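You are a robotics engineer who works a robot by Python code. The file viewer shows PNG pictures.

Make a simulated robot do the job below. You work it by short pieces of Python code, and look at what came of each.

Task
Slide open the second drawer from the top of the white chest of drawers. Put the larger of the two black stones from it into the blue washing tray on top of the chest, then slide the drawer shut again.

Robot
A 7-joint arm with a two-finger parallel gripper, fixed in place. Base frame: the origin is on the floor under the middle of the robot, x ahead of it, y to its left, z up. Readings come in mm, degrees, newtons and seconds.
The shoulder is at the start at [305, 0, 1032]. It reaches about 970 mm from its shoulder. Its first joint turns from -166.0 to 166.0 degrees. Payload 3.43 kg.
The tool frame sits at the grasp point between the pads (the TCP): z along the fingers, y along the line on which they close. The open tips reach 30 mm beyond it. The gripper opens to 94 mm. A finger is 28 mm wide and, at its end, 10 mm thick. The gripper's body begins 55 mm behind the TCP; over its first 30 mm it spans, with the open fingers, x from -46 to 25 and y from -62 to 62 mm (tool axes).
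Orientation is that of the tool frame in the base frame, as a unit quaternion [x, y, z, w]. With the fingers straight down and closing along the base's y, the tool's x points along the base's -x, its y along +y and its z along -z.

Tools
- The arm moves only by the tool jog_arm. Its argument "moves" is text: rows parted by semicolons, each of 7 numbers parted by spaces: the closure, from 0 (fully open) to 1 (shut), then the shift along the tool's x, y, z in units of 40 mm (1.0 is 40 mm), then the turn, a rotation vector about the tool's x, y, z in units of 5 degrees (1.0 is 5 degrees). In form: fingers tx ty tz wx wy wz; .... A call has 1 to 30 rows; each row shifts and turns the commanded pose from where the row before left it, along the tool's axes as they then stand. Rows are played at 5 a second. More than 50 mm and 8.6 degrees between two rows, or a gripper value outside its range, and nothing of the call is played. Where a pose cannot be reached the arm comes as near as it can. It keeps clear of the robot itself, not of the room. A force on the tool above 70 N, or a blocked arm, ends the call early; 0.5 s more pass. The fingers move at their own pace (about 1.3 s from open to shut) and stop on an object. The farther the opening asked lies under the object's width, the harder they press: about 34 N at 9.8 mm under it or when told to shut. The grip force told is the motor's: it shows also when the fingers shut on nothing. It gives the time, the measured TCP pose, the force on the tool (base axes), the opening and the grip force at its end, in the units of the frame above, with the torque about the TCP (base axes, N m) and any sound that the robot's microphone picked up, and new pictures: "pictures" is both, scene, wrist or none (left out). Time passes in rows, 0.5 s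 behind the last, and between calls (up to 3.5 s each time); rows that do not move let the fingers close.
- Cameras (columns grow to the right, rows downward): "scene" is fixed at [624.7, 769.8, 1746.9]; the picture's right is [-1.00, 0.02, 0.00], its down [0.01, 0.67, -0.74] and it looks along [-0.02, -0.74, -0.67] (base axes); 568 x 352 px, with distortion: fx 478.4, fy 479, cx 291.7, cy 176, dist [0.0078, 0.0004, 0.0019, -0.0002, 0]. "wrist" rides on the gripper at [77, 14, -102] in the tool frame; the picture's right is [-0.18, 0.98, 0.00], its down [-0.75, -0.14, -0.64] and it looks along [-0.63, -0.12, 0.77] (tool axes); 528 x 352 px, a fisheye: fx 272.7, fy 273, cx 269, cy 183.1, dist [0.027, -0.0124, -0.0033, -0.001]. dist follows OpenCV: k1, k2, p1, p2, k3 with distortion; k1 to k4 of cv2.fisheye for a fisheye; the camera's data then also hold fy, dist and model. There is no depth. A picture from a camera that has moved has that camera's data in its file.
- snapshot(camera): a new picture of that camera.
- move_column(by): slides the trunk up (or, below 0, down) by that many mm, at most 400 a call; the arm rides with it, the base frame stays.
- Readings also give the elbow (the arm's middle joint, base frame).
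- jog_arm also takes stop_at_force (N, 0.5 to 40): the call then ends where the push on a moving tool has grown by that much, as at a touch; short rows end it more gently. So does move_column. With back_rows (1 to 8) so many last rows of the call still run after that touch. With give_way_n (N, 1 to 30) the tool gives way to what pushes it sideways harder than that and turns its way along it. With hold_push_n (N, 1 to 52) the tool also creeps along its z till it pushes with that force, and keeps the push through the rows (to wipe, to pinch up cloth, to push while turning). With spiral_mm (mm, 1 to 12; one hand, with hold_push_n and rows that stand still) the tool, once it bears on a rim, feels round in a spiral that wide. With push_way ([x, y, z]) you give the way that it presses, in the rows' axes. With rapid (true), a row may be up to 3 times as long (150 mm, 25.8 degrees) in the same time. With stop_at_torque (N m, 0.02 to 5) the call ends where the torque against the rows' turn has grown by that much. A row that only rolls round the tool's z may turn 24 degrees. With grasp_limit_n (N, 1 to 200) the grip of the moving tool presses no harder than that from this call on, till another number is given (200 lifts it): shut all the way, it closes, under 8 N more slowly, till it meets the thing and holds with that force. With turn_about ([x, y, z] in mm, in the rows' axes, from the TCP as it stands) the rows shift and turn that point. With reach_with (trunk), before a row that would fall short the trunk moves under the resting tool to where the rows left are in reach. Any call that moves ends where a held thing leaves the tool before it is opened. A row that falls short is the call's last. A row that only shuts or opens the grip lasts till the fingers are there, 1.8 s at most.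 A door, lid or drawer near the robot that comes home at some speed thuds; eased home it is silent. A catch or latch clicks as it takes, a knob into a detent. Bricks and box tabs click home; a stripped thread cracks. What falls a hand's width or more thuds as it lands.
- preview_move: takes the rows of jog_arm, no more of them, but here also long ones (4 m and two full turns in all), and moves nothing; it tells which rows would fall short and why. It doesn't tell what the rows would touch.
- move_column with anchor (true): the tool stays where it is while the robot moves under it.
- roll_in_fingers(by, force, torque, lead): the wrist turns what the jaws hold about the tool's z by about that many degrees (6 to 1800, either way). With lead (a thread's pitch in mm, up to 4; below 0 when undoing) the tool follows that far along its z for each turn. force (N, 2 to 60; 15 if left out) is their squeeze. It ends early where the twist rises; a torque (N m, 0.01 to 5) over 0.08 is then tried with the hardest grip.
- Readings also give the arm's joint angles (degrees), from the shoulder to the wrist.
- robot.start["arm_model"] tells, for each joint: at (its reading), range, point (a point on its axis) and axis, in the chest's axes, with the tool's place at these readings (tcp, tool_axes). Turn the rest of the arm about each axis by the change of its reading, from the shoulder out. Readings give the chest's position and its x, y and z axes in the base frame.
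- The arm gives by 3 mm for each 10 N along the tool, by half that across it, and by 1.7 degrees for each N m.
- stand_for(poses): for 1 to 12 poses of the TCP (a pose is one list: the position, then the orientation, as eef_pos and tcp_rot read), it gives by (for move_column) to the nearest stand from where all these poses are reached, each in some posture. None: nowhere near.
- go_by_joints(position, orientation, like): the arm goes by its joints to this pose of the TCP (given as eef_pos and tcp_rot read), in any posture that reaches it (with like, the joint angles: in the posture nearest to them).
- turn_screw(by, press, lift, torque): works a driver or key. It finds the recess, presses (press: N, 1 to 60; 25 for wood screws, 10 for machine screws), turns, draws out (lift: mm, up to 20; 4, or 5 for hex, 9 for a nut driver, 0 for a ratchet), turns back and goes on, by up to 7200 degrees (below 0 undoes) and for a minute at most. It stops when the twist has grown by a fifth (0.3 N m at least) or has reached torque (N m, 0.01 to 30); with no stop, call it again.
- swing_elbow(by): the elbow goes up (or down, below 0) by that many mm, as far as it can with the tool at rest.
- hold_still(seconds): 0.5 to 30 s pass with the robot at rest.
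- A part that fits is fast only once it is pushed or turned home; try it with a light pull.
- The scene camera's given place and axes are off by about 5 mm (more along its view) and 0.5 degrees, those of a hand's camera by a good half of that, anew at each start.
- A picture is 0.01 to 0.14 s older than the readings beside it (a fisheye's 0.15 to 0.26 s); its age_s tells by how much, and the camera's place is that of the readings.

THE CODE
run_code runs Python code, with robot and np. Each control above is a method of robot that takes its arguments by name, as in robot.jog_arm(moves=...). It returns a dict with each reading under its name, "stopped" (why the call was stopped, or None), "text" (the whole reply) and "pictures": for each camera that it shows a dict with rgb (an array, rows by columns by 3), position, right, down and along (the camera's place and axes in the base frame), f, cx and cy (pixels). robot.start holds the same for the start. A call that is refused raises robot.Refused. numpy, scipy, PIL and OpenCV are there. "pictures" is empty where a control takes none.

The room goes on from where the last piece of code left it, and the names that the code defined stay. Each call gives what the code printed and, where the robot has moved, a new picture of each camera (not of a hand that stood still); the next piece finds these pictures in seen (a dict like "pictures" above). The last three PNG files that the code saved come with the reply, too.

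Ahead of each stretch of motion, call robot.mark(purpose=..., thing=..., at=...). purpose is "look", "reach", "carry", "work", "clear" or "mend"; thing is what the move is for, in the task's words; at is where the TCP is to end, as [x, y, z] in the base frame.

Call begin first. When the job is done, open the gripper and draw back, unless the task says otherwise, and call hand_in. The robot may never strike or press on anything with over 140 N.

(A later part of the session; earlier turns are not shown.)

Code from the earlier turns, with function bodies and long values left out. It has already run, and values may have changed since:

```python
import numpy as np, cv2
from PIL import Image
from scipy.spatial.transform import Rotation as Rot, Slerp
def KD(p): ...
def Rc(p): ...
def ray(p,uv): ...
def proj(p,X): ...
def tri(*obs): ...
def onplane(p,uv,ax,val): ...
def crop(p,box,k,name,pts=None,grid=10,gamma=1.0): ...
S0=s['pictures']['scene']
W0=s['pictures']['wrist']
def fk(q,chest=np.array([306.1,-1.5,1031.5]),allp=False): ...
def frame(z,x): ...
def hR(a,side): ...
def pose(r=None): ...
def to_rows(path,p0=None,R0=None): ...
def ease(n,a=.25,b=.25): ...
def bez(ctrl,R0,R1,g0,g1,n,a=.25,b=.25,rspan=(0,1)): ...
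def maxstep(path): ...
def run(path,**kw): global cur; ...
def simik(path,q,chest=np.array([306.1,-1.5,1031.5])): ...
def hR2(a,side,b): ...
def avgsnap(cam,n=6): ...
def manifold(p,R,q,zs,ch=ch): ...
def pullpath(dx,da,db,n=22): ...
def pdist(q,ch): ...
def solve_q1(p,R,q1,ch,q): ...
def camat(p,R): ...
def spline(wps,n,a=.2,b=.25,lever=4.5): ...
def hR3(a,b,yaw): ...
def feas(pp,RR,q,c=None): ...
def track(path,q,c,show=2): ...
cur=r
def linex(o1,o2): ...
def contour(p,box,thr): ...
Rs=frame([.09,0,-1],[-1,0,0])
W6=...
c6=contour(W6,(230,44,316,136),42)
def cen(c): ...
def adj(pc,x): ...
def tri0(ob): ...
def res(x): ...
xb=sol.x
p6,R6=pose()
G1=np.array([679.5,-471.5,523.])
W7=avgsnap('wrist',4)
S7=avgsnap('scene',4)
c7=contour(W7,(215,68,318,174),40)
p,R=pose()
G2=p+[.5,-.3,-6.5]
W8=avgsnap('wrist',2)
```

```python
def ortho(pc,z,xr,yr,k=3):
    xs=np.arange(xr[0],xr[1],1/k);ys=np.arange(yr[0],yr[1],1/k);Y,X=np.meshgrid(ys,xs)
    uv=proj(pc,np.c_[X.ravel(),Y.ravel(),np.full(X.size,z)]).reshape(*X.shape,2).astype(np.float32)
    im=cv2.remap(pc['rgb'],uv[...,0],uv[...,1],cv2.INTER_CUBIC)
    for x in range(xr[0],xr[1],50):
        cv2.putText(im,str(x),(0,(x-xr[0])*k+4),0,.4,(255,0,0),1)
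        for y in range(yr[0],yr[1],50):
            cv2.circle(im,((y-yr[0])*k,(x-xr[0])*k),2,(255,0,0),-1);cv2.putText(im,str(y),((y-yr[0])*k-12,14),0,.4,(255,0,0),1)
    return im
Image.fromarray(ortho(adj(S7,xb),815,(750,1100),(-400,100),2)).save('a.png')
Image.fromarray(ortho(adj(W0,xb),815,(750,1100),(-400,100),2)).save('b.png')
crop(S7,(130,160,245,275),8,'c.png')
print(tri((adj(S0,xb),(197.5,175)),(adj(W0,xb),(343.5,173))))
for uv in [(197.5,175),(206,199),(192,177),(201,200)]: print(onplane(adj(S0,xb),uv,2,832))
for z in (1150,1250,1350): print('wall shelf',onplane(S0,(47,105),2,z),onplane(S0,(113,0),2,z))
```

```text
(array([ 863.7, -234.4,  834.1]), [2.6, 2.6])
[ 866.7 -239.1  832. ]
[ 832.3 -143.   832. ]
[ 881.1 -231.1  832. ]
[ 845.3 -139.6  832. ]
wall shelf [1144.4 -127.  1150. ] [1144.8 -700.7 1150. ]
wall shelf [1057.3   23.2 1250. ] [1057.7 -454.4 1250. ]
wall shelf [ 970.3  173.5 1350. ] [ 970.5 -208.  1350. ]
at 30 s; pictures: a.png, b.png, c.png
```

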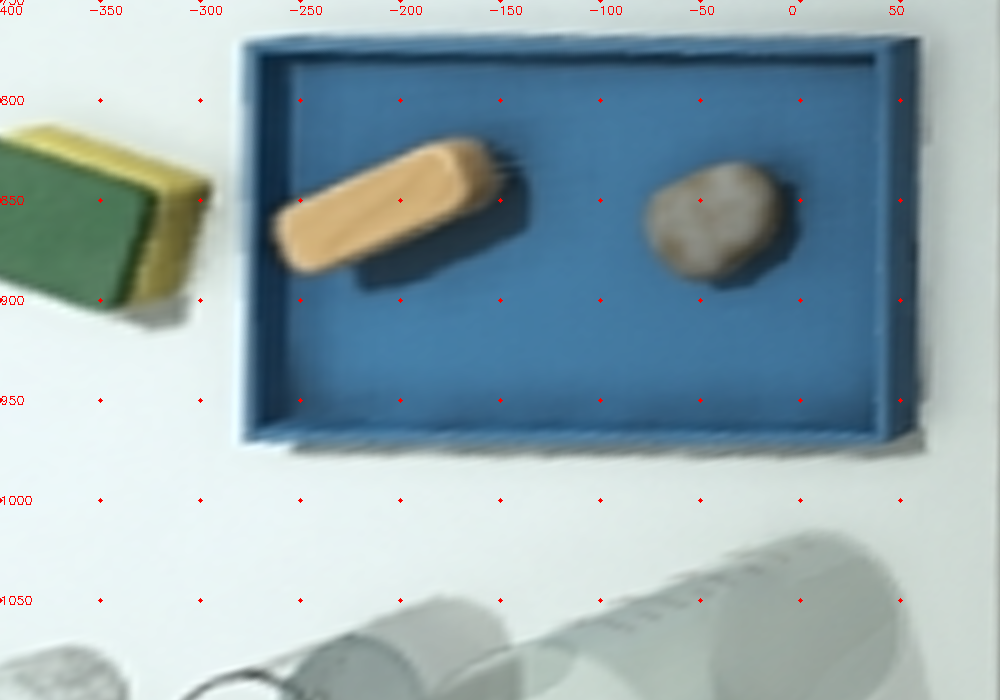

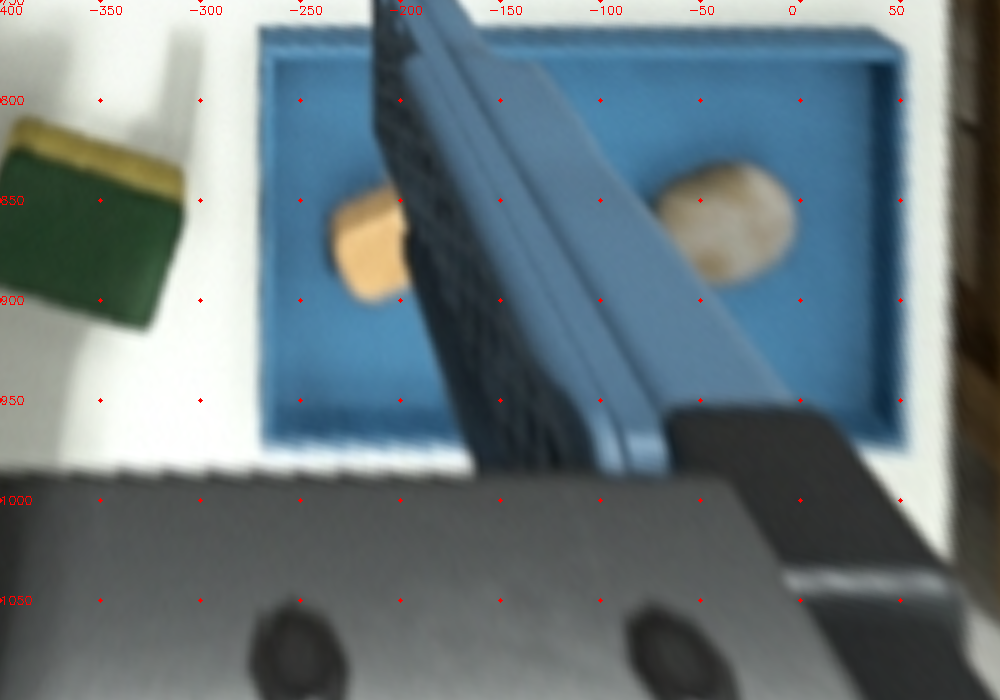

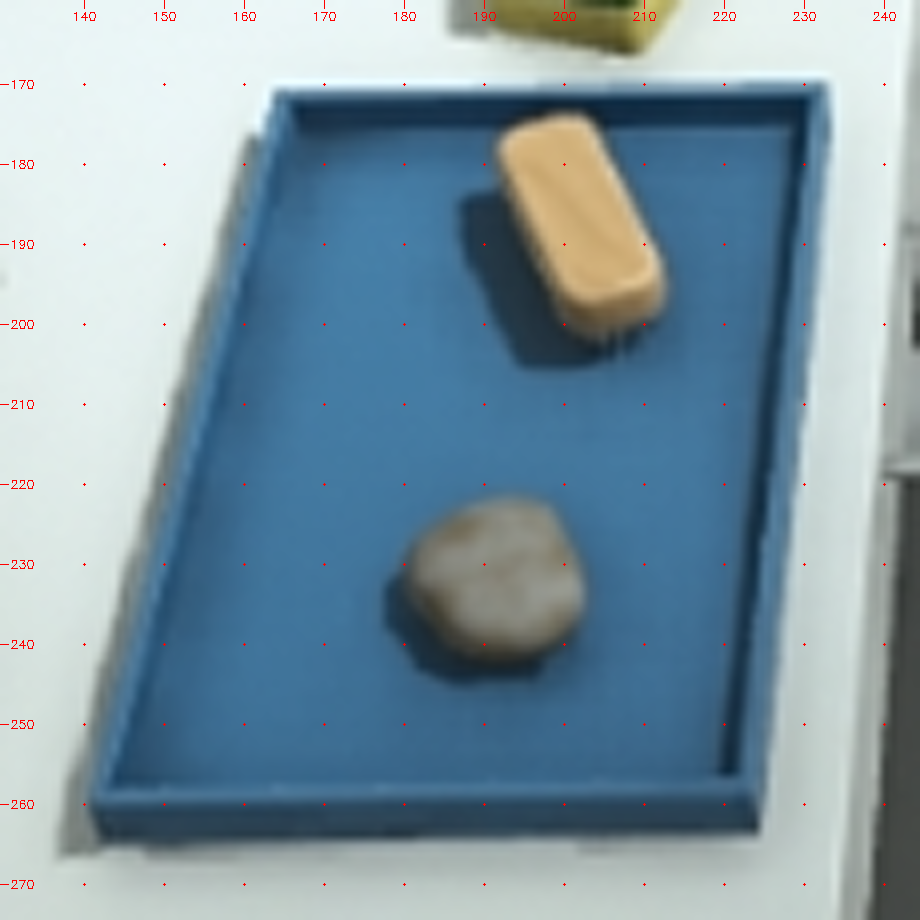

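```python
p,R=pose();ch=np.array(cur['chest position'])
Rt=frame([.14,0,-1],[-1,0,0]);T=np.array([917,-120,838.])
wps=[(p,R,1),([672,-472,600],R,1),([662,-455,780],Rt,1),([700,-385,885],Rt,1),([810,-240,920],Rt,1),([902,-135,897],Rt,1),(T+[0,0,14],Rt,1)]
path=spline(wps,28,a=.2,b=.25)
t=robot.preview_move(moves=to_rows(path+[(T-[0,0,8],Rt,1)]))['text'];print(maxstep(path),t)
q=track(path,cur['joint angles'],ch,4)
if t.startswith('every'):
    robot.mark(purpose='carry',thing='larger black stone into the blue washing tray',at=list(T))
    r=run(path)
    W9=avgsnap('wrist',3);S9=avgsnap('scene',3)
    crop(W9,(60,0,500,260),3,'a.png',gamma=.8,grid=20)
    crop(S9,(130,130,245,275),7,'b.png')
```

```text
[40.2  0.9] every row is in reach
0 [ 681. -473.  520.] [ 78.  42. -66.  48.  43. -69. -34.] err 0.0 dq 0 elb [ 398. -270.  856.] 290
4 [ 672. -472.  596.] [ 87.  42. -68.  66.  41. -82. -29.] err 0.0 dq 6 elb [ 356. -278.  854.] 264
8 [ 663. -462.  739.] [ 93.  45. -65.  88.  45. -99. -22.] err 0.0 dq 5 elb [ 323. -300.  872.] 237
12 [ 687. -407.  868.] [  90.   53.  -62.  101.   55. -111.   -7.] err 0.0 dq 6 elb [ 343. -333.  916.] 248
16 [ 760. -302.  913.] [  79.   61.  -66.  106.   63. -110.   13.] err 0.0 dq 5 elb [ 410. -347.  963.] 282
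20 [ 857. -185.  915.] [  61.   64.  -67.   99.   62. -107.   26.] err 0.0 dq 5 elb [ 518. -305.  984.] 321
24 [ 911. -126.  877.] [  51.   64.  -69.   90.   58. -102.   28.] err 0.0 dq 2 elb [ 566. -263.  980.] 336
27 [ 917. -120.  852.] [  50.   63.  -70.   88.   57. -100.   28.] err 0.0 dq 0 elb [ 567. -256.  970.] 337
clock: 35.9
eef_pos: [913.5, -119.5, 854.7]
tcp_rot: [-0.001, 0.998, 0.001, 0.07]
ft_force: [0.1, 0.1, -0.2]
ft_torque: [0.02, -0.01, 0.0]
width: 49.4
grip_force: 34.0
joint angles: [53.1, 70.9, -80.2, 89.4, 66.2, -92.1, 32.4]
elbow: [567.7, -281.2, 1018.0]
joints allow a turn about the tool's z of: [160.0, -210.0]
trunk travel left (down, up): [-257.0, 233.0]
chest position: [306.9, -0.0, 1140.3]
chest axes: [[1.0, 0.0, -0.0017], [0.0, 1.0, 0.0004], [0.0017, -0.0004, 1.0]]
at 36 s; pictures: scene, wrist, a.png, b.png
```

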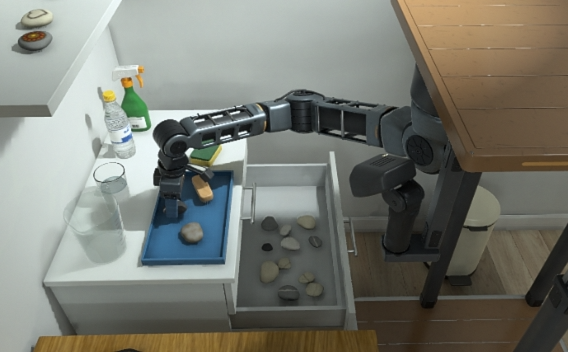

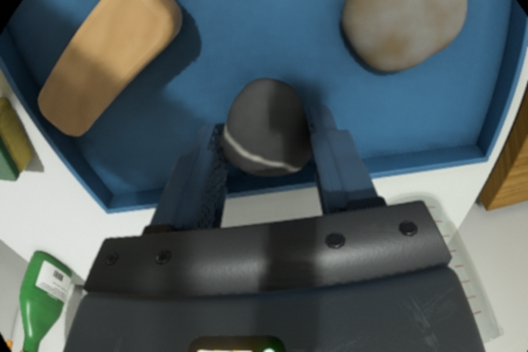

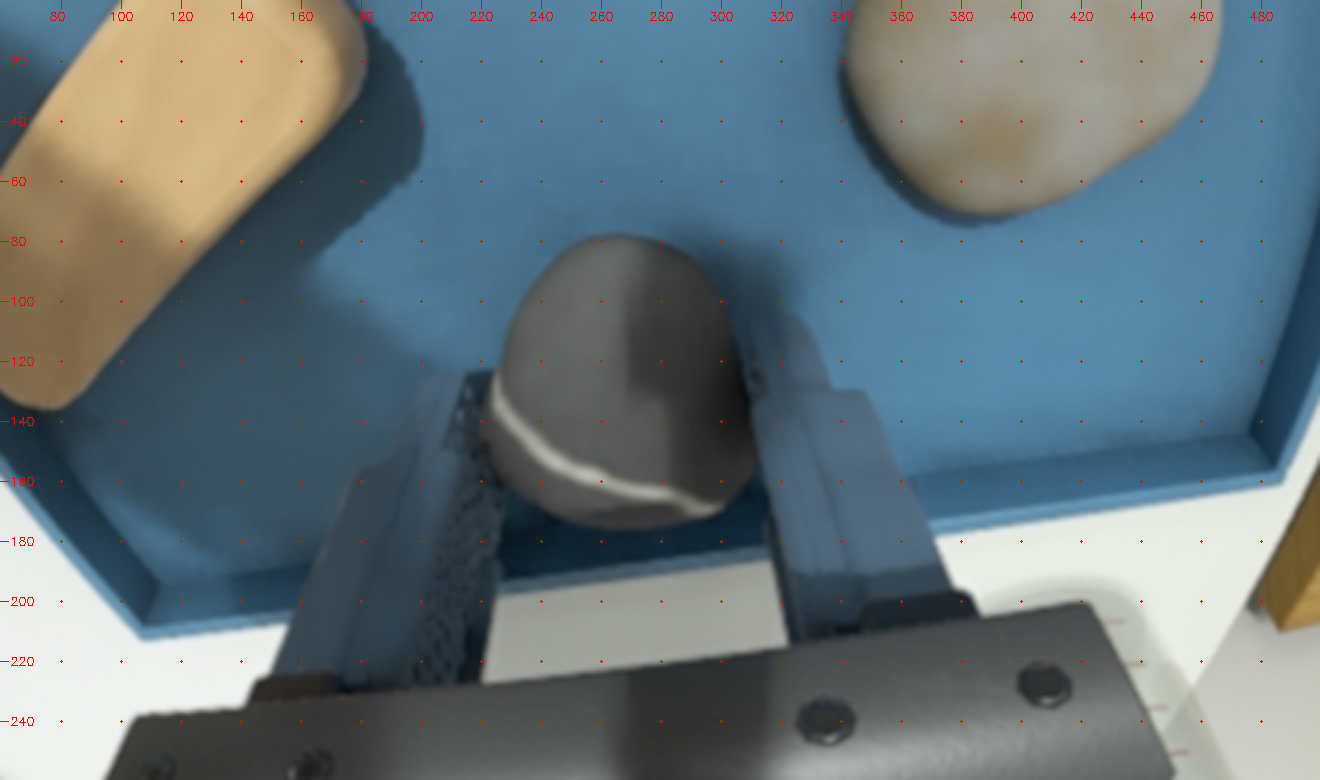

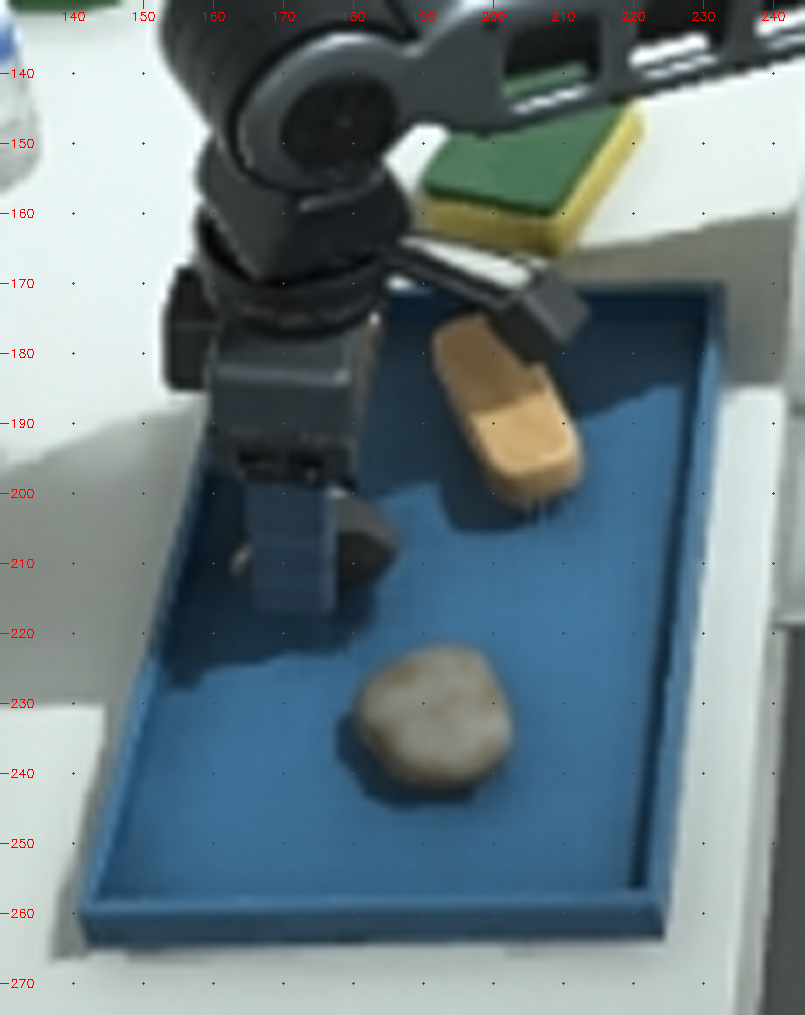

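```python
print(tri((adj(S0,xb),(167,175.8)),(adj(W9,xb),(112,195))),tri((adj(S0,xb),(163.7,171)),(adj(W9,xb),(106.5,212.5))))
p,R=pose()
ds=np.cumsum([3,3,2]+[1.3]*15)
r=run([(p-[0,0,d],R,1) for d in ds],stop_at_force=3)
```

```text
(array([ 960.2, -261.2,  808.7]), [1.4, 1.4]) (array([ 969.7, -270.6,  819. ]), [1.5, 1.5])
clock: 38.6
eef_pos: [915.0, -121.1, 838.9]
tcp_rot: [-0.001, 0.998, 0.001, 0.07]
ft_force: [-0.1, 0.3, -1.2]
ft_torque: [0.01, 0.0, 0.01]
width: 49.4
grip_force: 33.6
joint angles: [53.2, 70.2, -81.6, 88.8, 65.5, -90.6, 32.2]
elbow: [564.4, -283.3, 1011.8]
joints allow a turn about the tool's z of: [160.0, -210.0]
trunk travel left (down, up): [-257.0, 233.0]
chest position: [306.6, -1.0, 1140.0]
chest axes: [[1.0, 0.0, -0.0016], [0.0, 1.0, 0.0004], [0.0016, -0.0004, 1.0]]
stopped in row 11: the force on the tool changed by as much as was asked; the commanded pose now lies on the row's line, as far along as the tool got
at 39 s; pictures: scene, wrist
```

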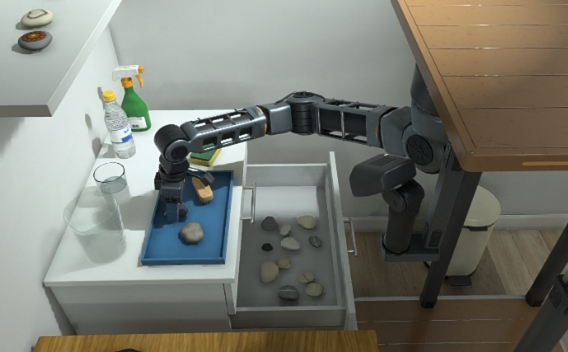

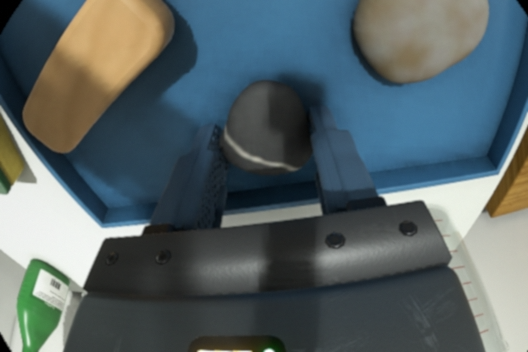

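```python
p,R=pose()
def pushpose(xbar,th,lat,y=-285):
    th=np.radians(th);Rr=frame([np.sin(th),0,-np.cos(th)],[-1,0,0])*Rot.from_rotvec([-np.radians(lat),0,0])
    return np.array([xbar,y,537.])-Rr.apply([-20,0,12]),Rr
rel=[(p,R,.26)]+bez([p,p+[-6,0,50]],R,R,.26,.26,4,a=.6,b=0)
for th,lat in((15,0),(15,15),(20,20),(25,25)):
    ps,Rp=pushpose(385,th,lat)
    wps=[(p+[-6,0,50],R,.26),([850,-160,920],R,.35),([690,-250,895],R,.6),([470,-310,740],Rp,.9),([375,ps[1]-20,655],Rp,1),(ps,Rp,1)]
    go=spline(wps,25,a=0,b=.25)
    print(th,lat,ps.round(),Rp.apply([0,0,1]).round(2),maxstep(rel+go),robot.preview_move(moves=to_rows(rel+go))['text'])
    q=track(rel+go,cur['joint angles'],ch,8)
```

```text
15 0 [ 363. -285.  543.] [ 0.26  0.   -0.97] [39.6  1.3] would fall short: row 23, 24, 25, 26, 27, 28, 29 (row 23: the arm would meet the robot's body; short by 21.0 mm and 0.0 degrees; another posture of the arm reaches the last pose; with reach_with the robot looks for a place from which the rows are in reach)
0 [ 915. -121.  839.] [ 53.  70. -82.  88.  65. -90.  32.] err 0.0 dq 1 elb [ 565. -280. 1011.] 334
8 [ 795. -195.  916.] [ 72.  72. -79. 110.  72. -99.  33.] err 0.0 dq 5 elb [ 458. -356. 1028.] 297
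16 [ 556. -297.  814.] [121.  63. -98. 132.  62. -90.  10.] err 0.0 dq 7 elb [ 158. -325.  953.] 99
22 [ 384. -306.  673.] [ 123.   95. -147.  127.   42.  -30.   26.] err 1.3 dq 4 elb [ 103. -351. 1145.] 66
23 [ 373. -304.  646.] [ 126.   90. -147.  124.   43.  -32.   20.] err 3.8 dq 5 elb [  86. -338. 1112.] 49
24 [ 368. -300.  618.] [ 128.   85. -147.  121.   43.  -33.   16.] err 5.9 dq 5 elb [  76. -327. 1079.] 36
25 [ 365. -295.  592.] [ 130.   81. -147.  118.   43.  -34.   12.] err 7.8 dq 4 elb [  69. -315. 1050.] 26
26 [ 363. -291.  572.] [ 131.   78. -147.  115.   43.  -35.    9.] err 9.3 dq 3 elb [  66. -304. 1026.] 18
27 [ 363. -288.  556.] [ 132.   75. -147.  113.   43.  -36.    7.] err 10.4 dq 3 elb [  65. -297. 1009.] 13
28 [ 363. -286.  547.] [ 133.   74. -147.  111.   42.  -36.    6.] err 11.1 dq 2 elb [  65. -292.  999.] 10
29 [ 363. -285.  543.] [ 133.   73. -147.  111.   42.  -36.    6.] err 11.3 dq 1 elb [  65. -290.  996.] 10
15 15 [ 363. -288.  543.] [ 0.25  0.26 -0.93] [39.6  3.2] would fall short: row 24, 25, 26, 27, 28, 29, 30 (row 24: the arm would meet the robot's body; short by 29.0 mm and 0.0 degrees; another posture of the arm reaches the last pose; with reach_with the robot looks for a place from which the rows are in reach)
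0 [ 915. -121.  839.] [ 53.  70. -82.  88.  65. -90.  32.] err 0.0 dq 1 elb [ 565. -280. 1011.] 334
8 [ 795. -195.  916.] [ 72.  72. -79. 110.  72. -99.  33.] err 0.0 dq 5 elb [ 458. -356. 1028.] 297
16 [ 556. -297.  813.] [121.  60. -94. 127.  72. -91.   3.] err 0.0 dq 7 elb [ 160. -318.  940.] 98
24 [ 368. -304.  617.] [ 124.   88. -147.  112.   87.  -28.  -22.] err 1.7 dq 4 elb [ 100. -345. 1094.] 62
25 [ 365. -299.  592.] [ 125.   84. -147.  109.   85.  -29.  -23.] err 2.6 dq 4 elb [  95. -337. 1066.] 55
26 [ 363. -294.  571.] [ 126.   80. -147.  107.   83.  -30.  -24.] err 3.4 dq 3 elb [  92. -329. 1044.] 49
27 [ 363. -291.  556.] [ 127.   78. -147.  105.   82.  -31.  -24.] err 3.9 dq 2 elb [  91. -323. 1027.] 46
28 [ 363. -289.  546.] [ 127.   76. -147.  104.   82.  -31.  -25.] err 4.2 dq 1 elb [  91. -319. 1017.] 44
29 [ 363. -288.  543.] [ 127.   76. -147.  103.   81.  -31.  -25.] err 4.3 dq 0 elb [  91. -318. 1014.] 44
20 20 [ 362. -289.  541.] [ 0.32  0.34 -0.88] [39.6  4.5] would fall short: row 23, 24, 25, 26, 27, 28, 29, 30 (row 23: the arm would meet the robot's body; short by 10.0 mm and 0.0 degrees; another posture of the arm reaches the last pose; with reach_with the robot looks for a place from which the rows are in reach)
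0 [ 915. -121.  839.] [ 53.  70. -82.  88.  65. -90.  32.] err 0.0 dq 1 elb [ 565. -280. 1011.] 334
8 [ 794. -195.  916.] [ 73.  72. -79. 110.  72. -99.  33.] err 0.0 dq 5 elb [ 458. -357. 1028.] 297
16 [ 555. -297.  813.] [123.  58. -94. 126.  75. -90.  -1.] err 0.0 dq 8 elb [ 151. -307.  929.] 86
24 [ 368. -305.  616.] [ 164.   42. -113.  108.   66.  -90.  -49.] err 0.5 dq 5 elb [  67. -106.  833.] 72
29 [ 362. -289.  541.] [ 164.   43. -121.   99.   65.  -79.  -54.] err 0.0 dq 1 elb [  68. -105.  833.] 76
25 25 [ 362. -290.  538.] [ 0.38  0.42 -0.82] [39.7  5.8] would fall short: row 23, 24, 25, 26, 27, 28, 29 (row 23: the arm would meet the robot's body; short by 20.0 mm and 0.0 degrees; another posture of the arm reaches the last pose; with reach_with the robot looks for a place from which the rows are in reach)
0 [ 915. -121.  839.] [ 53.  70. -82.  88.  65. -90.  32.] err 0.0 dq 1 elb [ 565. -280. 1011.] 334
8 [ 794. -195.  916.] [ 73.  72. -79. 110.  72. -99.  33.] err 0.0 dq 5 elb [ 457. -357. 1028.] 297
16 [ 554. -298.  812.] [125.  56. -93. 124.  78. -89.  -6.] err 0.0 dq 10 elb [ 145. -294.  916.] 76
24 [ 367. -306.  614.] [ 164.   39. -109.  103.   71.  -94.  -56.] err 0.3 dq 4 elb [  81. -103.  822.] 74
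29 [ 362. -290.  538.] [ 163.   40. -117.   94.   71.  -83.  -62.] err 0.0 dq 1 elb [  81. -104.  823.] 76
at 39 s; pictures: scene, wrist
```

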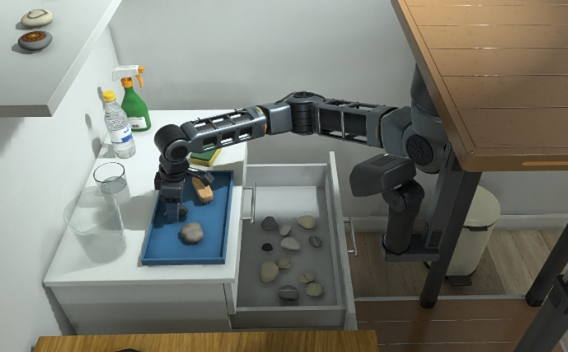

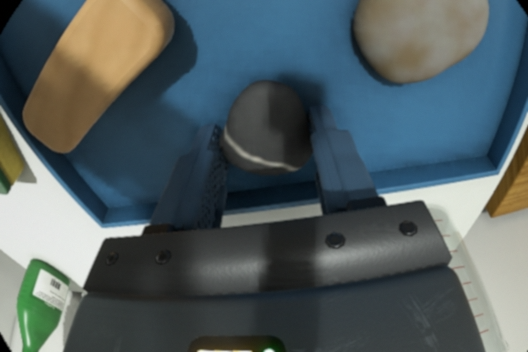

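```python
def mk(ps,Rp,via=-310):
    wps=[(p+[-6,0,50],R,.26),([850,-165,920],R,.35),([690,(via-200)/2,895],R,.6),([ps[0]+100,via,745],Rp,.9),([ps[0]+8,(ps[1]+via)/2,660],Rp,1),(ps,Rp,1)]
    return spline(wps,25,a=0,b=.25)
for th in (0,5,10):
  for lat in (10,20,30):
    for y in (-280,-305):
        ps,Rp=pushpose(388,th,lat,y);go=mk(ps,Rp,y-25)
        t=robot.preview_move(moves=to_rows(rel+go))['text']
        print('handle',th,lat,y,(ps-Rp.apply([0,0,205])).round(),t[:70])
def frontpose(xf,th,y,z=590,lat=0):
    th=np.radians(th);Rr=frame([np.sin(th),0,-np.cos(th)],[-1,0,0])*Rot.from_rotvec([-np.radians(lat),0,0])
    return np.array([xf,y,z])-Rr.apply([-14,0,30]),Rr
for th in (10,20,30):
    for y in (-340,-390,-430):
        ps,Rp=frontpose(423,th,y);go=mk(ps,Rp,y)
        t=robot.preview_move(moves=to_rows(rel+go))['text']
        print('front',th,y,(ps-Rp.apply([0,0,205])).round(),t[:70])
```

```text
handle 0 10 -280 [ 368. -318.  751.] would fall short: row 30 (row 30: the arm would meet the robot's body;
handle 0 10 -305 [ 368. -343.  751.] every row is in reach
handle 0 20 -280 [ 368. -354.  741.] every row is in reach
handle 0 20 -305 [ 368. -379.  741.] every row is in reach
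handle 0 30 -280 [ 368. -388.  725.] every row is in reach
handle 0 30 -305 [ 368. -414.  725.] would fall short: row 20, 21, 22, 23, 24, 25, 26, 27, 28, 29 (row 20: 
handle 5 10 -280 [ 349. -318.  748.] would fall short: row 26, 27, 28, 29 (row 26: the arm would meet the r
handle 5 10 -305 [ 349. -343.  748.] would fall short: row 28, 29, 30 (row 28: the arm would meet the robot
handle 5 20 -280 [ 350. -354.  738.] would fall short: row 29, 30 (row 29: the arm would meet the robot's b
handle 5 20 -305 [ 350. -379.  738.] every row is in reach
handle 5 30 -280 [ 352. -388.  722.] every row is in reach
handle 5 30 -305 [ 352. -414.  722.] every row is in reach
handle 10 10 -280 [ 331. -318.  744.] would fall short: row 24, 25, 26, 27, 28, 29 (row 24: the arm would me
handle 10 10 -305 [ 331. -343.  744.] would fall short: row 25, 26, 27, 28, 29 (row 25: the arm would meet t
handle 10 20 -280 [ 333. -354.  734.] would fall short: row 25, 26, 27, 28, 29, 30 (row 25: the arm would me
handle 10 20 -305 [ 333. -379.  734.] would fall short: row 28, 29 (row 28: the arm would meet the robot's b
handle 10 30 -280 [ 336. -388.  719.] every row is in reach
handle 10 30 -305 [ 336. -414.  719.] every row is in reach
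front 10 -340 [ 368. -340.  819.] every row is in reach
front 10 -390 [ 368. -390.  819.] every row is in reach
front 10 -430 [ 368. -430.  819.] every row is in reach
front 20 -340 [ 329. -340.  806.] would fall short: row 26, 27, 28, 29 (row 26: the arm would meet the r
front 20 -390 [ 329. -390.  806.] every row is in reach
front 20 -430 [ 329. -430.  806.] every row is in reach
front 30 -340 [ 293. -340.  787.] would fall short: row 24, 25, 26, 27, 28, 29 (row 24: the arm would me
front 30 -390 [ 293. -390.  787.] would fall short: row 25, 26, 27, 28, 29 (row 25: the arm would meet t
front 30 -430 [ 293. -430.  787.] every row is in reach
at 39 s; pictures: scene, wrist
```

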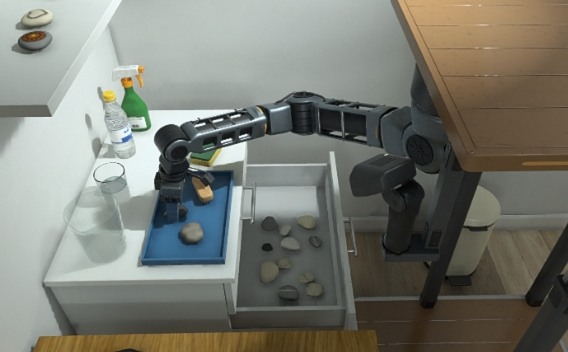

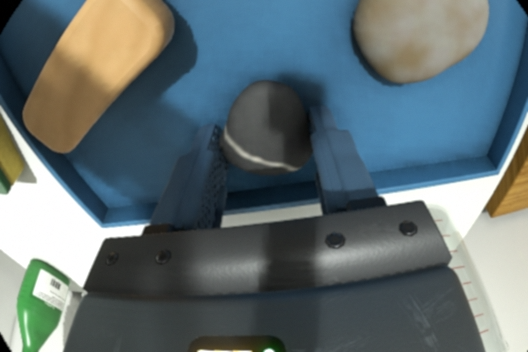

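```python
ps,Rp=pushpose(388,2,24,-292);go=mk(ps,Rp,-317)
t=robot.preview_move(moves=to_rows(rel+go))['text'];print(t)
above=np.array([ps[0]+4,-306,660.])
wps=[(p+[-6,0,50],R,.26),([850,-165,920],R,.35),([690,-258,895],R,.6),([ps[0]+100,-317,745],Rp,.9),(above,Rp,1)]
go=spline(wps,22,a=.08,b=.2)
t=robot.preview_move(moves=to_rows(rel+go+bez([above,ps],Rp,Rp,1,1,3,a=0,b=0)))['text'];print(maxstep(rel+go),t)
if t.startswith('every'):
    robot.mark(purpose='clear',thing='larger black stone in the tray',at=list(p+[-6,0,50]))
    r=run(rel,pictures='both');Wrel=r['pictures']['wrist'];crop(Wrel,(0,0,528,352),2,'a.png',grid=0)
    assert r['stopped'] is None and r['width']>60
    robot.mark(purpose='reach',thing='handle of the second drawer',at=list(ps))
    r=run(go)
```

```text
every row is in reach
[37.3  4.7] every row is in reach
clock: 40.6
eef_pos: [907.5, -121.3, 890.1]
tcp_rot: [-0.001, 0.998, 0.001, 0.07]
ft_force: [0.0, 0.6, -0.3]
ft_torque: [0.0, 0.04, 0.02]
width: 69.3
grip_force: 0.1
joint angles: [53.6, 73.0, -77.9, 91.7, 68.4, -95.2, 33.6]
elbow: [563.8, -289.2, 1029.7]
joints allow a turn about the tool's z of: [150.0, -210.0]
trunk travel left (down, up): [-257.0, 233.0]
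chest position: [306.5, -1.0, 1140.0]
chest axes: [[1.0, 0.0, -0.0016], [0.0, 1.0, 0.0004], [0.0016, -0.0004, 1.0]]
clock: 46.8
eef_pos: [372.4, -305.7, 657.4]
tcp_rot: [-0.003, 0.978, 0.209, 0.02]
ft_force: [0.3, 0.3, 0.4]
ft_torque: [0.0, -0.01, 0.03]
width: 0.0
grip_force: 24.6
joint angles: [120.9, 89.4, -139.5, 111.7, 99.2, -47.6, -22.6]
elbow: [118.8, -360.7, 1110.1]
joints allow a turn about the tool's z of: [190.0, -10.0]
trunk travel left (down, up): [-257.0, 233.0]
chest position: [306.0, -1.6, 1141.5]
chest axes: [[1.0, 0.0, -0.0009], [0.0, 1.0, 0.0008], [0.0009, -0.0008, 1.0]]
at 47 s; pictures: scene, wrist, a.png
```

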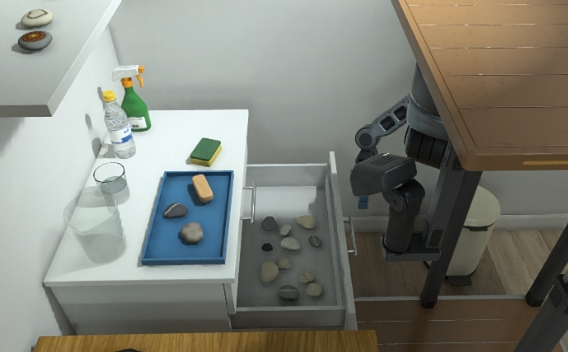

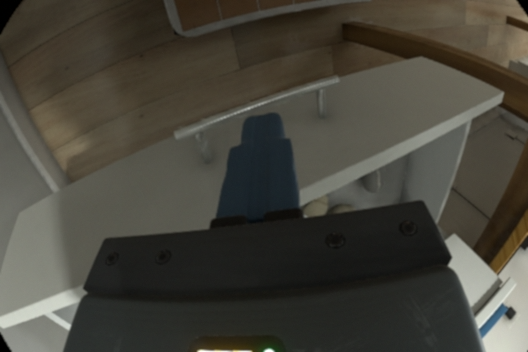

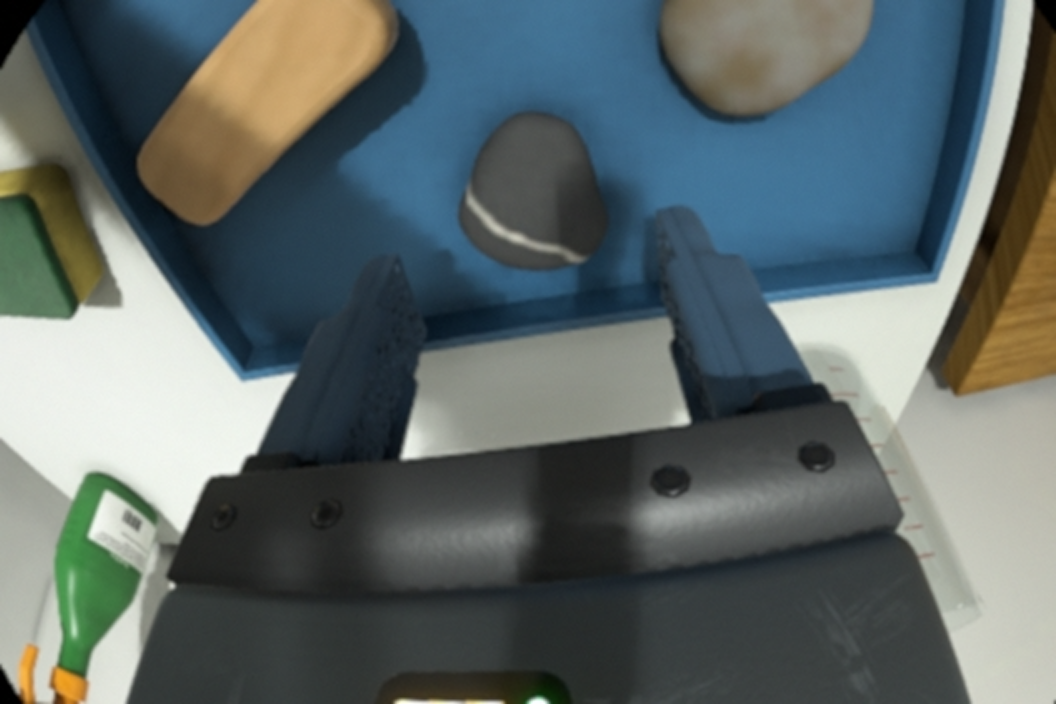

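```python
W10=seen['wrist'];p,R=pose();ch=np.array(cur['chest position'])
print([onplane(adj(W10,xb),uv,2,537) for uv in [(175,135.5),(340,79.5)]])
down=bez([p,[ps[0]-2,ps[1],600],ps],R,Rp,1,1,7,a=.35,b=.4)
def pushpath(x0,x1,n,a,b):
    out=[]
    for u in ease(n,a,b):
        x=x0+(x1-x0)*u;f=np.clip((x-395)/(640-395),0,1)
        pp,RR=pushpose(x,2+26*f,24-14*f,-292);out.append((pp,RR,1))
    return out
push=pushpath(388,703,23,.3,.25)
print(maxstep(down+push),robot.preview_move(moves=to_rows(down+push))['text'])
print(robot.preview_move(moves=to_rows(bez([p,[ps[0]-2,ps[1],600],ps],R,Rp,1,1,20,a=0,b=0)+pushpath(388,450,10,0,0)))['text'])
q=track(down+push,cur['joint angles'],ch,3)
```

```text
[array([ 397.3, -342. ,  537. ]), array([ 400.4, -173. ,  537. ])]
[25.3  2.3] every row is in reach
every row is in reach
0 [ 372. -305.  652.] [ 121.   89. -140.  111.   99.  -47.  -22.] err 0.0 dq 1 elb [ 122. -360. 1103.] 83
3 [ 367. -298.  588.] [ 121.   80. -142.  104.   94.  -47.  -24.] err 0.0 dq 3 elb [ 125. -350. 1045.] 82
6 [ 368. -297.  547.] [ 122.   74. -142.   98.   91.  -49.  -26.] err 0.0 dq 1 elb [ 126. -336. 1003.] 78
9 [ 380. -297.  547.] [ 121.   73. -141.   98.   90.  -49.  -25.] err 0.0 dq 0 elb [ 131. -337.  999.] 82
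12 [ 416. -296.  546.] [ 120.   72. -139.   98.   87.  -46.  -23.] err 0.0 dq 1 elb [ 143. -338.  989.] 91
15 [ 471. -296.  544.] [ 117.   69. -136.   98.   83.  -42.  -19.] err 0.0 dq 2 elb [ 162. -339.  973.] 106
18 [ 527. -295.  542.] [ 114.   66. -134.   97.   77.  -38.  -15.] err 0.0 dq 2 elb [ 183. -337.  953.] 124
21 [ 583. -294.  539.] [ 112.   62. -130.   95.   70.  -34.  -10.] err 0.0 dq 2 elb [ 207. -331.  930.] 142
24 [ 639. -294.  538.] [ 107.   58. -126.   91.   66.  -33.   -7.] err 0.0 dq 3 elb [ 241. -326.  910.] 170
27 [ 673. -294.  538.] [ 101.   57. -122.   87.   67.  -34.   -6.] err 0.0 dq 1 elb [ 273. -327.  905.] 196
29 [ 680. -294.  538.] [ 100.   57. -122.   87.   67.  -34.   -6.] err 0.0 dq 0 elb [ 279. -327.  904.] 201
at 47 s; pictures: scene, wrist
```

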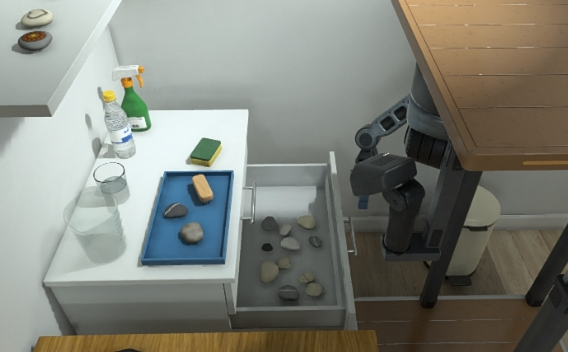

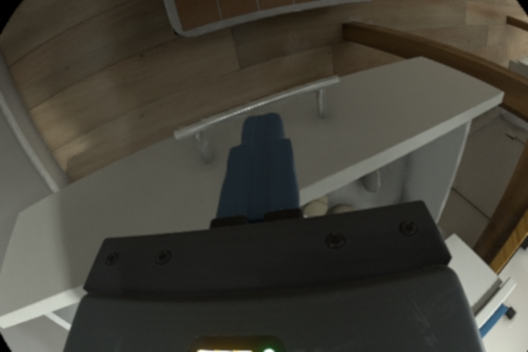

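```python
r=run(down)
pp,_=pose()
assert r['stopped'] is None and np.linalg.norm(pp-ps)<7 and np.linalg.norm(r['ft_force'])<4
robot.mark(purpose='work',thing='second drawer from the top (slide it shut)',at=list(pushpose(717.5,28,10,-292)[0]))
r=run(pushpath(388,702,26,.35,.3))
```

```text
clock: 48.5
eef_pos: [367.7, -297.4, 547.0]
tcp_rot: [-0.003, 0.978, 0.207, 0.015]
ft_force: [-0.1, 0.0, -0.6]
ft_torque: [0.0, -0.03, 0.0]
width: 0.0
grip_force: 24.7
joint angles: [120.4, 75.4, -142.9, 98.1, 92.0, -47.2, -25.4]
elbow: [132.8, -341.9, 1008.2]
joints allow a turn about the tool's z of: [200.0, 0.0]
trunk travel left (down, up): [-257.0, 233.0]
chest position: [306.1, -1.5, 1141.1]
chest axes: [[1.0, 0.0, -0.0009], [0.0, 1.0, 0.0007], [0.0009, -0.0007, 1.0]]
clock: 54.0
eef_pos: [678.4, -291.7, 538.0]
tcp_rot: [-0.023, 0.967, 0.086, 0.239]
ft_force: [-2.6, 0.8, -4.0]
ft_torque: [-0.02, 0.12, 0.02]
width: 0.0
grip_force: 24.7
joint angles: [101.2, 56.4, -121.2, 87.4, 67.0, -35.0, -7.2]
elbow: [275.2, -324.9, 902.8]
joints allow a turn about the tool's z of: [220.0, -220.0]
trunk travel left (down, up): [-257.0, 233.0]
chest position: [306.4, -1.5, 1141.2]
chest axes: [[1.0, 0.0, -0.0013], [0.0, 1.0, 0.0007], [0.0013, -0.0007, 1.0]]
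at 54 s; pictures: scene, wrist
```

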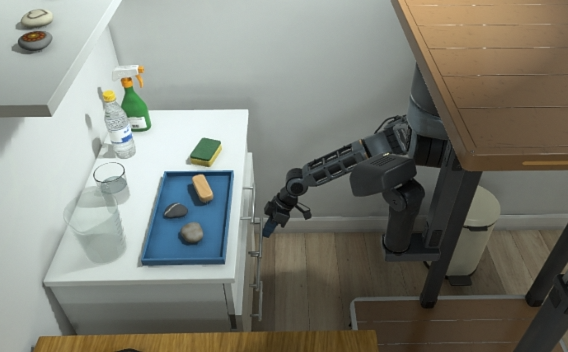

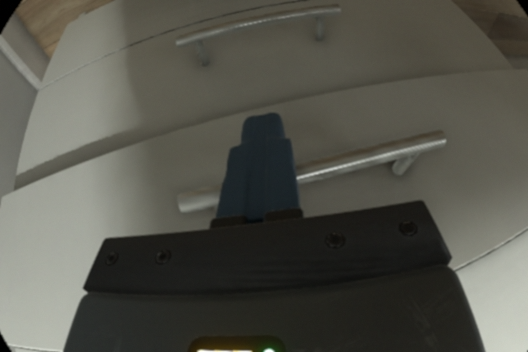

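```python
p,R=pose()
ds=np.cumsum([2,3,3,3,2]+[1.5]*8)
r=run([(p+[d,0,0],R,1) for d in ds],stop_at_force=12)
pp,RR=pose();print(pp+RR.apply([-20,0,12]))
S11=avgsnap('scene',3)
Image.fromarray(cv2.resize(np.hstack([S0['rgb'][140:335,215:285],S11['rgb'][140:335,215:285]]),None,fx=6,fy=6,interpolation=cv2.INTER_CUBIC)).save('a.png')
```

```text
clock: 56.6
eef_pos: [693.6, -292.7, 538.5]
tcp_rot: [-0.023, 0.967, 0.086, 0.237]
ft_force: [-2.6, -0.5, -0.4]
ft_torque: [-0.01, 0.03, -0.03]
width: 0.0
grip_force: 25.1
joint angles: [98.8, 56.0, -119.5, 85.7, 67.4, -35.7, -6.8]
elbow: [289.8, -321.4, 899.3]
joints allow a turn about the tool's z of: [210.0, -220.0]
trunk travel left (down, up): [-257.0, 233.0]
chest position: [306.4, -1.5, 1141.3]
chest axes: [[1.0, 0.0, -0.0012], [0.0, 1.0, 0.0007], [0.0012, -0.0007, 1.0]]
heard: click
stopped in row 10: the force on the tool changed by as much as was asked; the commanded pose now lies on the row's line, as far along as the tool got
[ 716.78750819 -290.49712825  537.28064779]
at 57 s; pictures: scene, wrist, a.png
```

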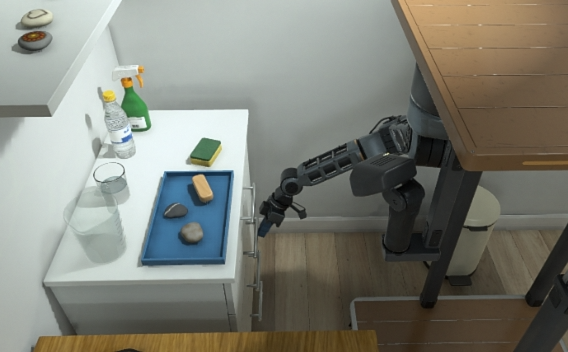

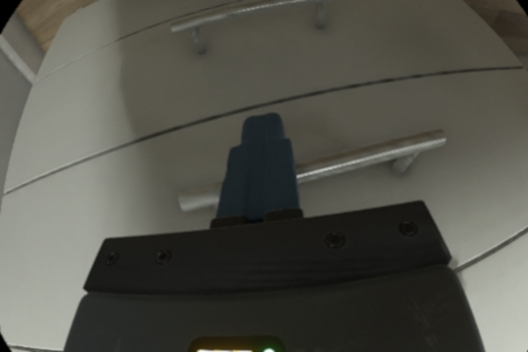

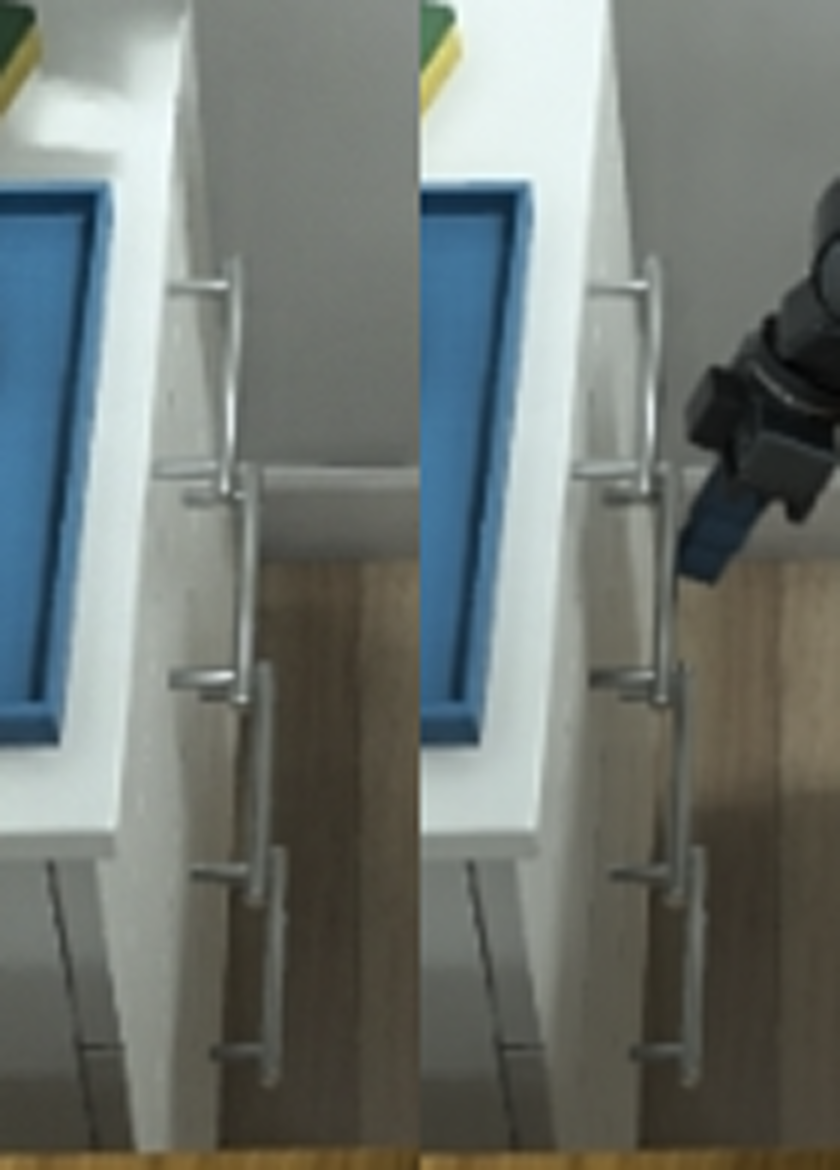

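```python
p,R=pose();E=p+[-115,-15,110]
path=bez([p,p+[-60,0,25],E],R,R,1,0,9,a=.35,b=.4)
t=robot.preview_move(moves=to_rows(path))['text'];print(t)
if t.startswith('every'):
    robot.mark(purpose='clear',thing='second drawer from the top',at=list(E))
    r=run(path)
    S12=avgsnap('scene',3)
    Image.fromarray(cv2.resize(np.hstack([S0['rgb'][55:335,40:285],S12['rgb'][55:335,40:285]]),None,fx=3.3,fy=3.3,interpolation=cv2.INTER_CUBIC)).save('a.png')
```

```text
every row is in reach
clock: 58.9
eef_pos: [578.5, -307.9, 648.2]
tcp_rot: [-0.023, 0.966, 0.084, 0.242]
ft_force: [-0.5, -0.3, -0.2]
ft_torque: [0.02, 0.01, 0.02]
width: 91.2
grip_force: 0.2
joint angles: [118.4, 69.5, -124.4, 110.8, 68.0, -40.0, -4.6]
elbow: [157.2, -340.0, 980.4]
joints allow a turn about the tool's z of: [0.0, -220.0]
trunk travel left (down, up): [-257.0, 233.0]
chest position: [306.2, -1.5, 1141.3]
chest axes: [[1.0, 0.0, -0.001], [0.0, 1.0, 0.0007], [0.001, -0.0007, 1.0]]
at 59 s; pictures: scene, wrist, a.png
```

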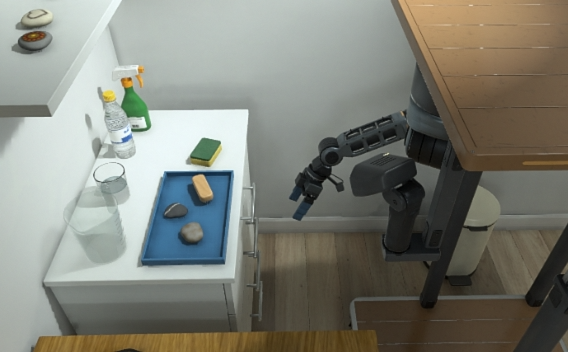

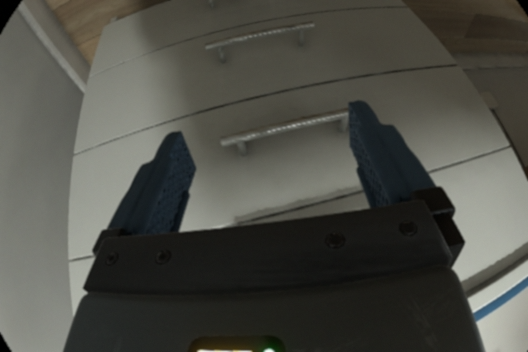

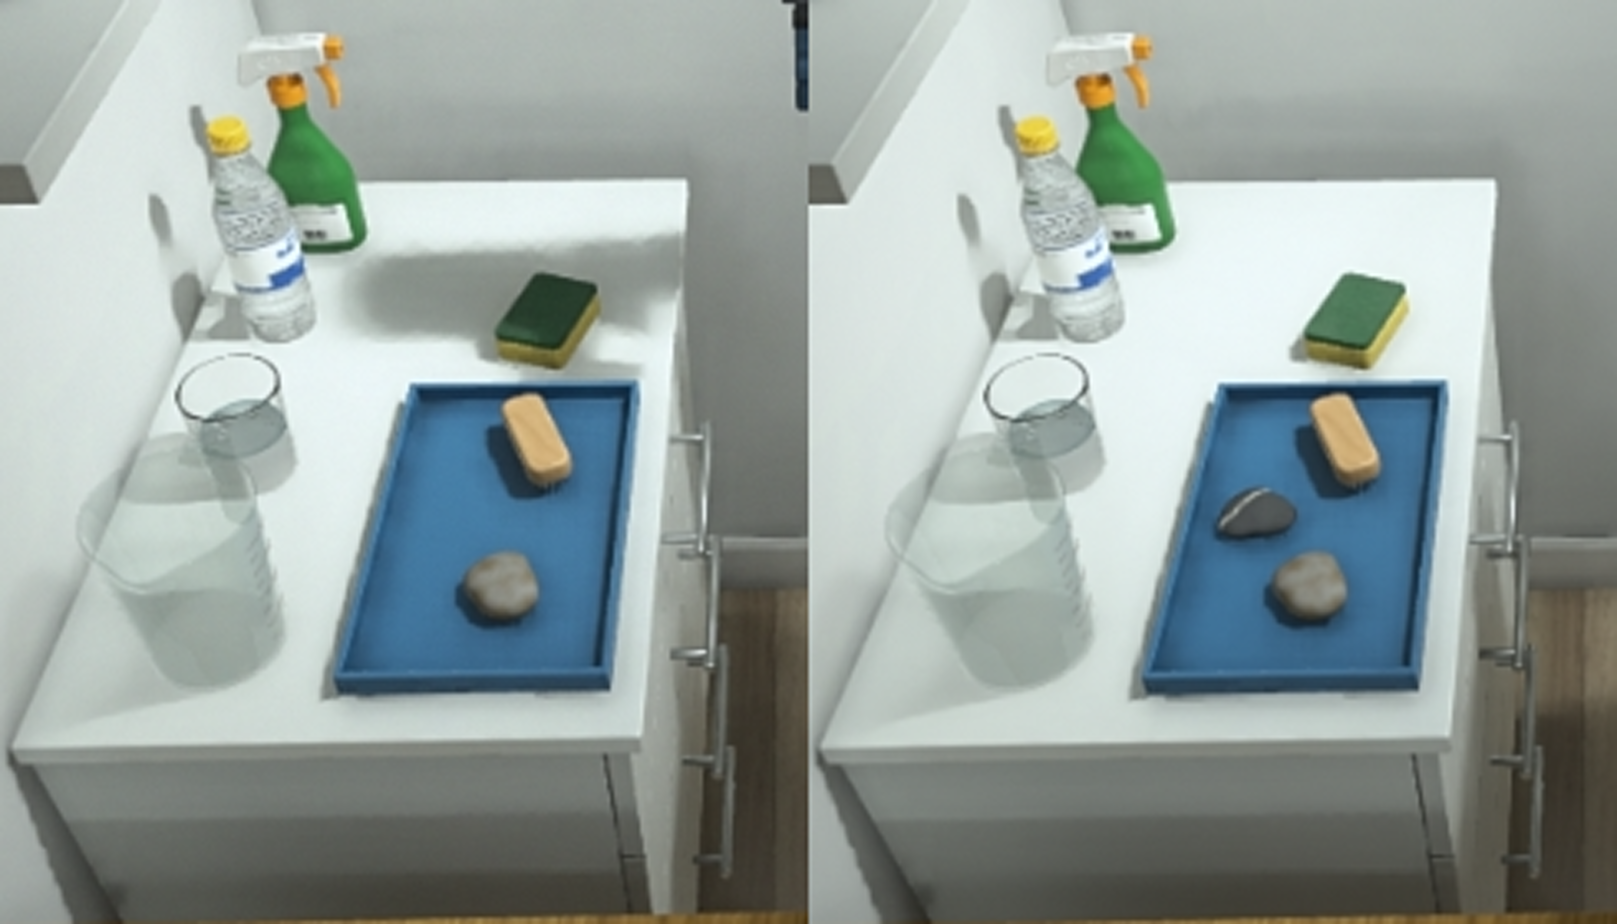

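Request:
hand_in()

```text
Handed in.
```

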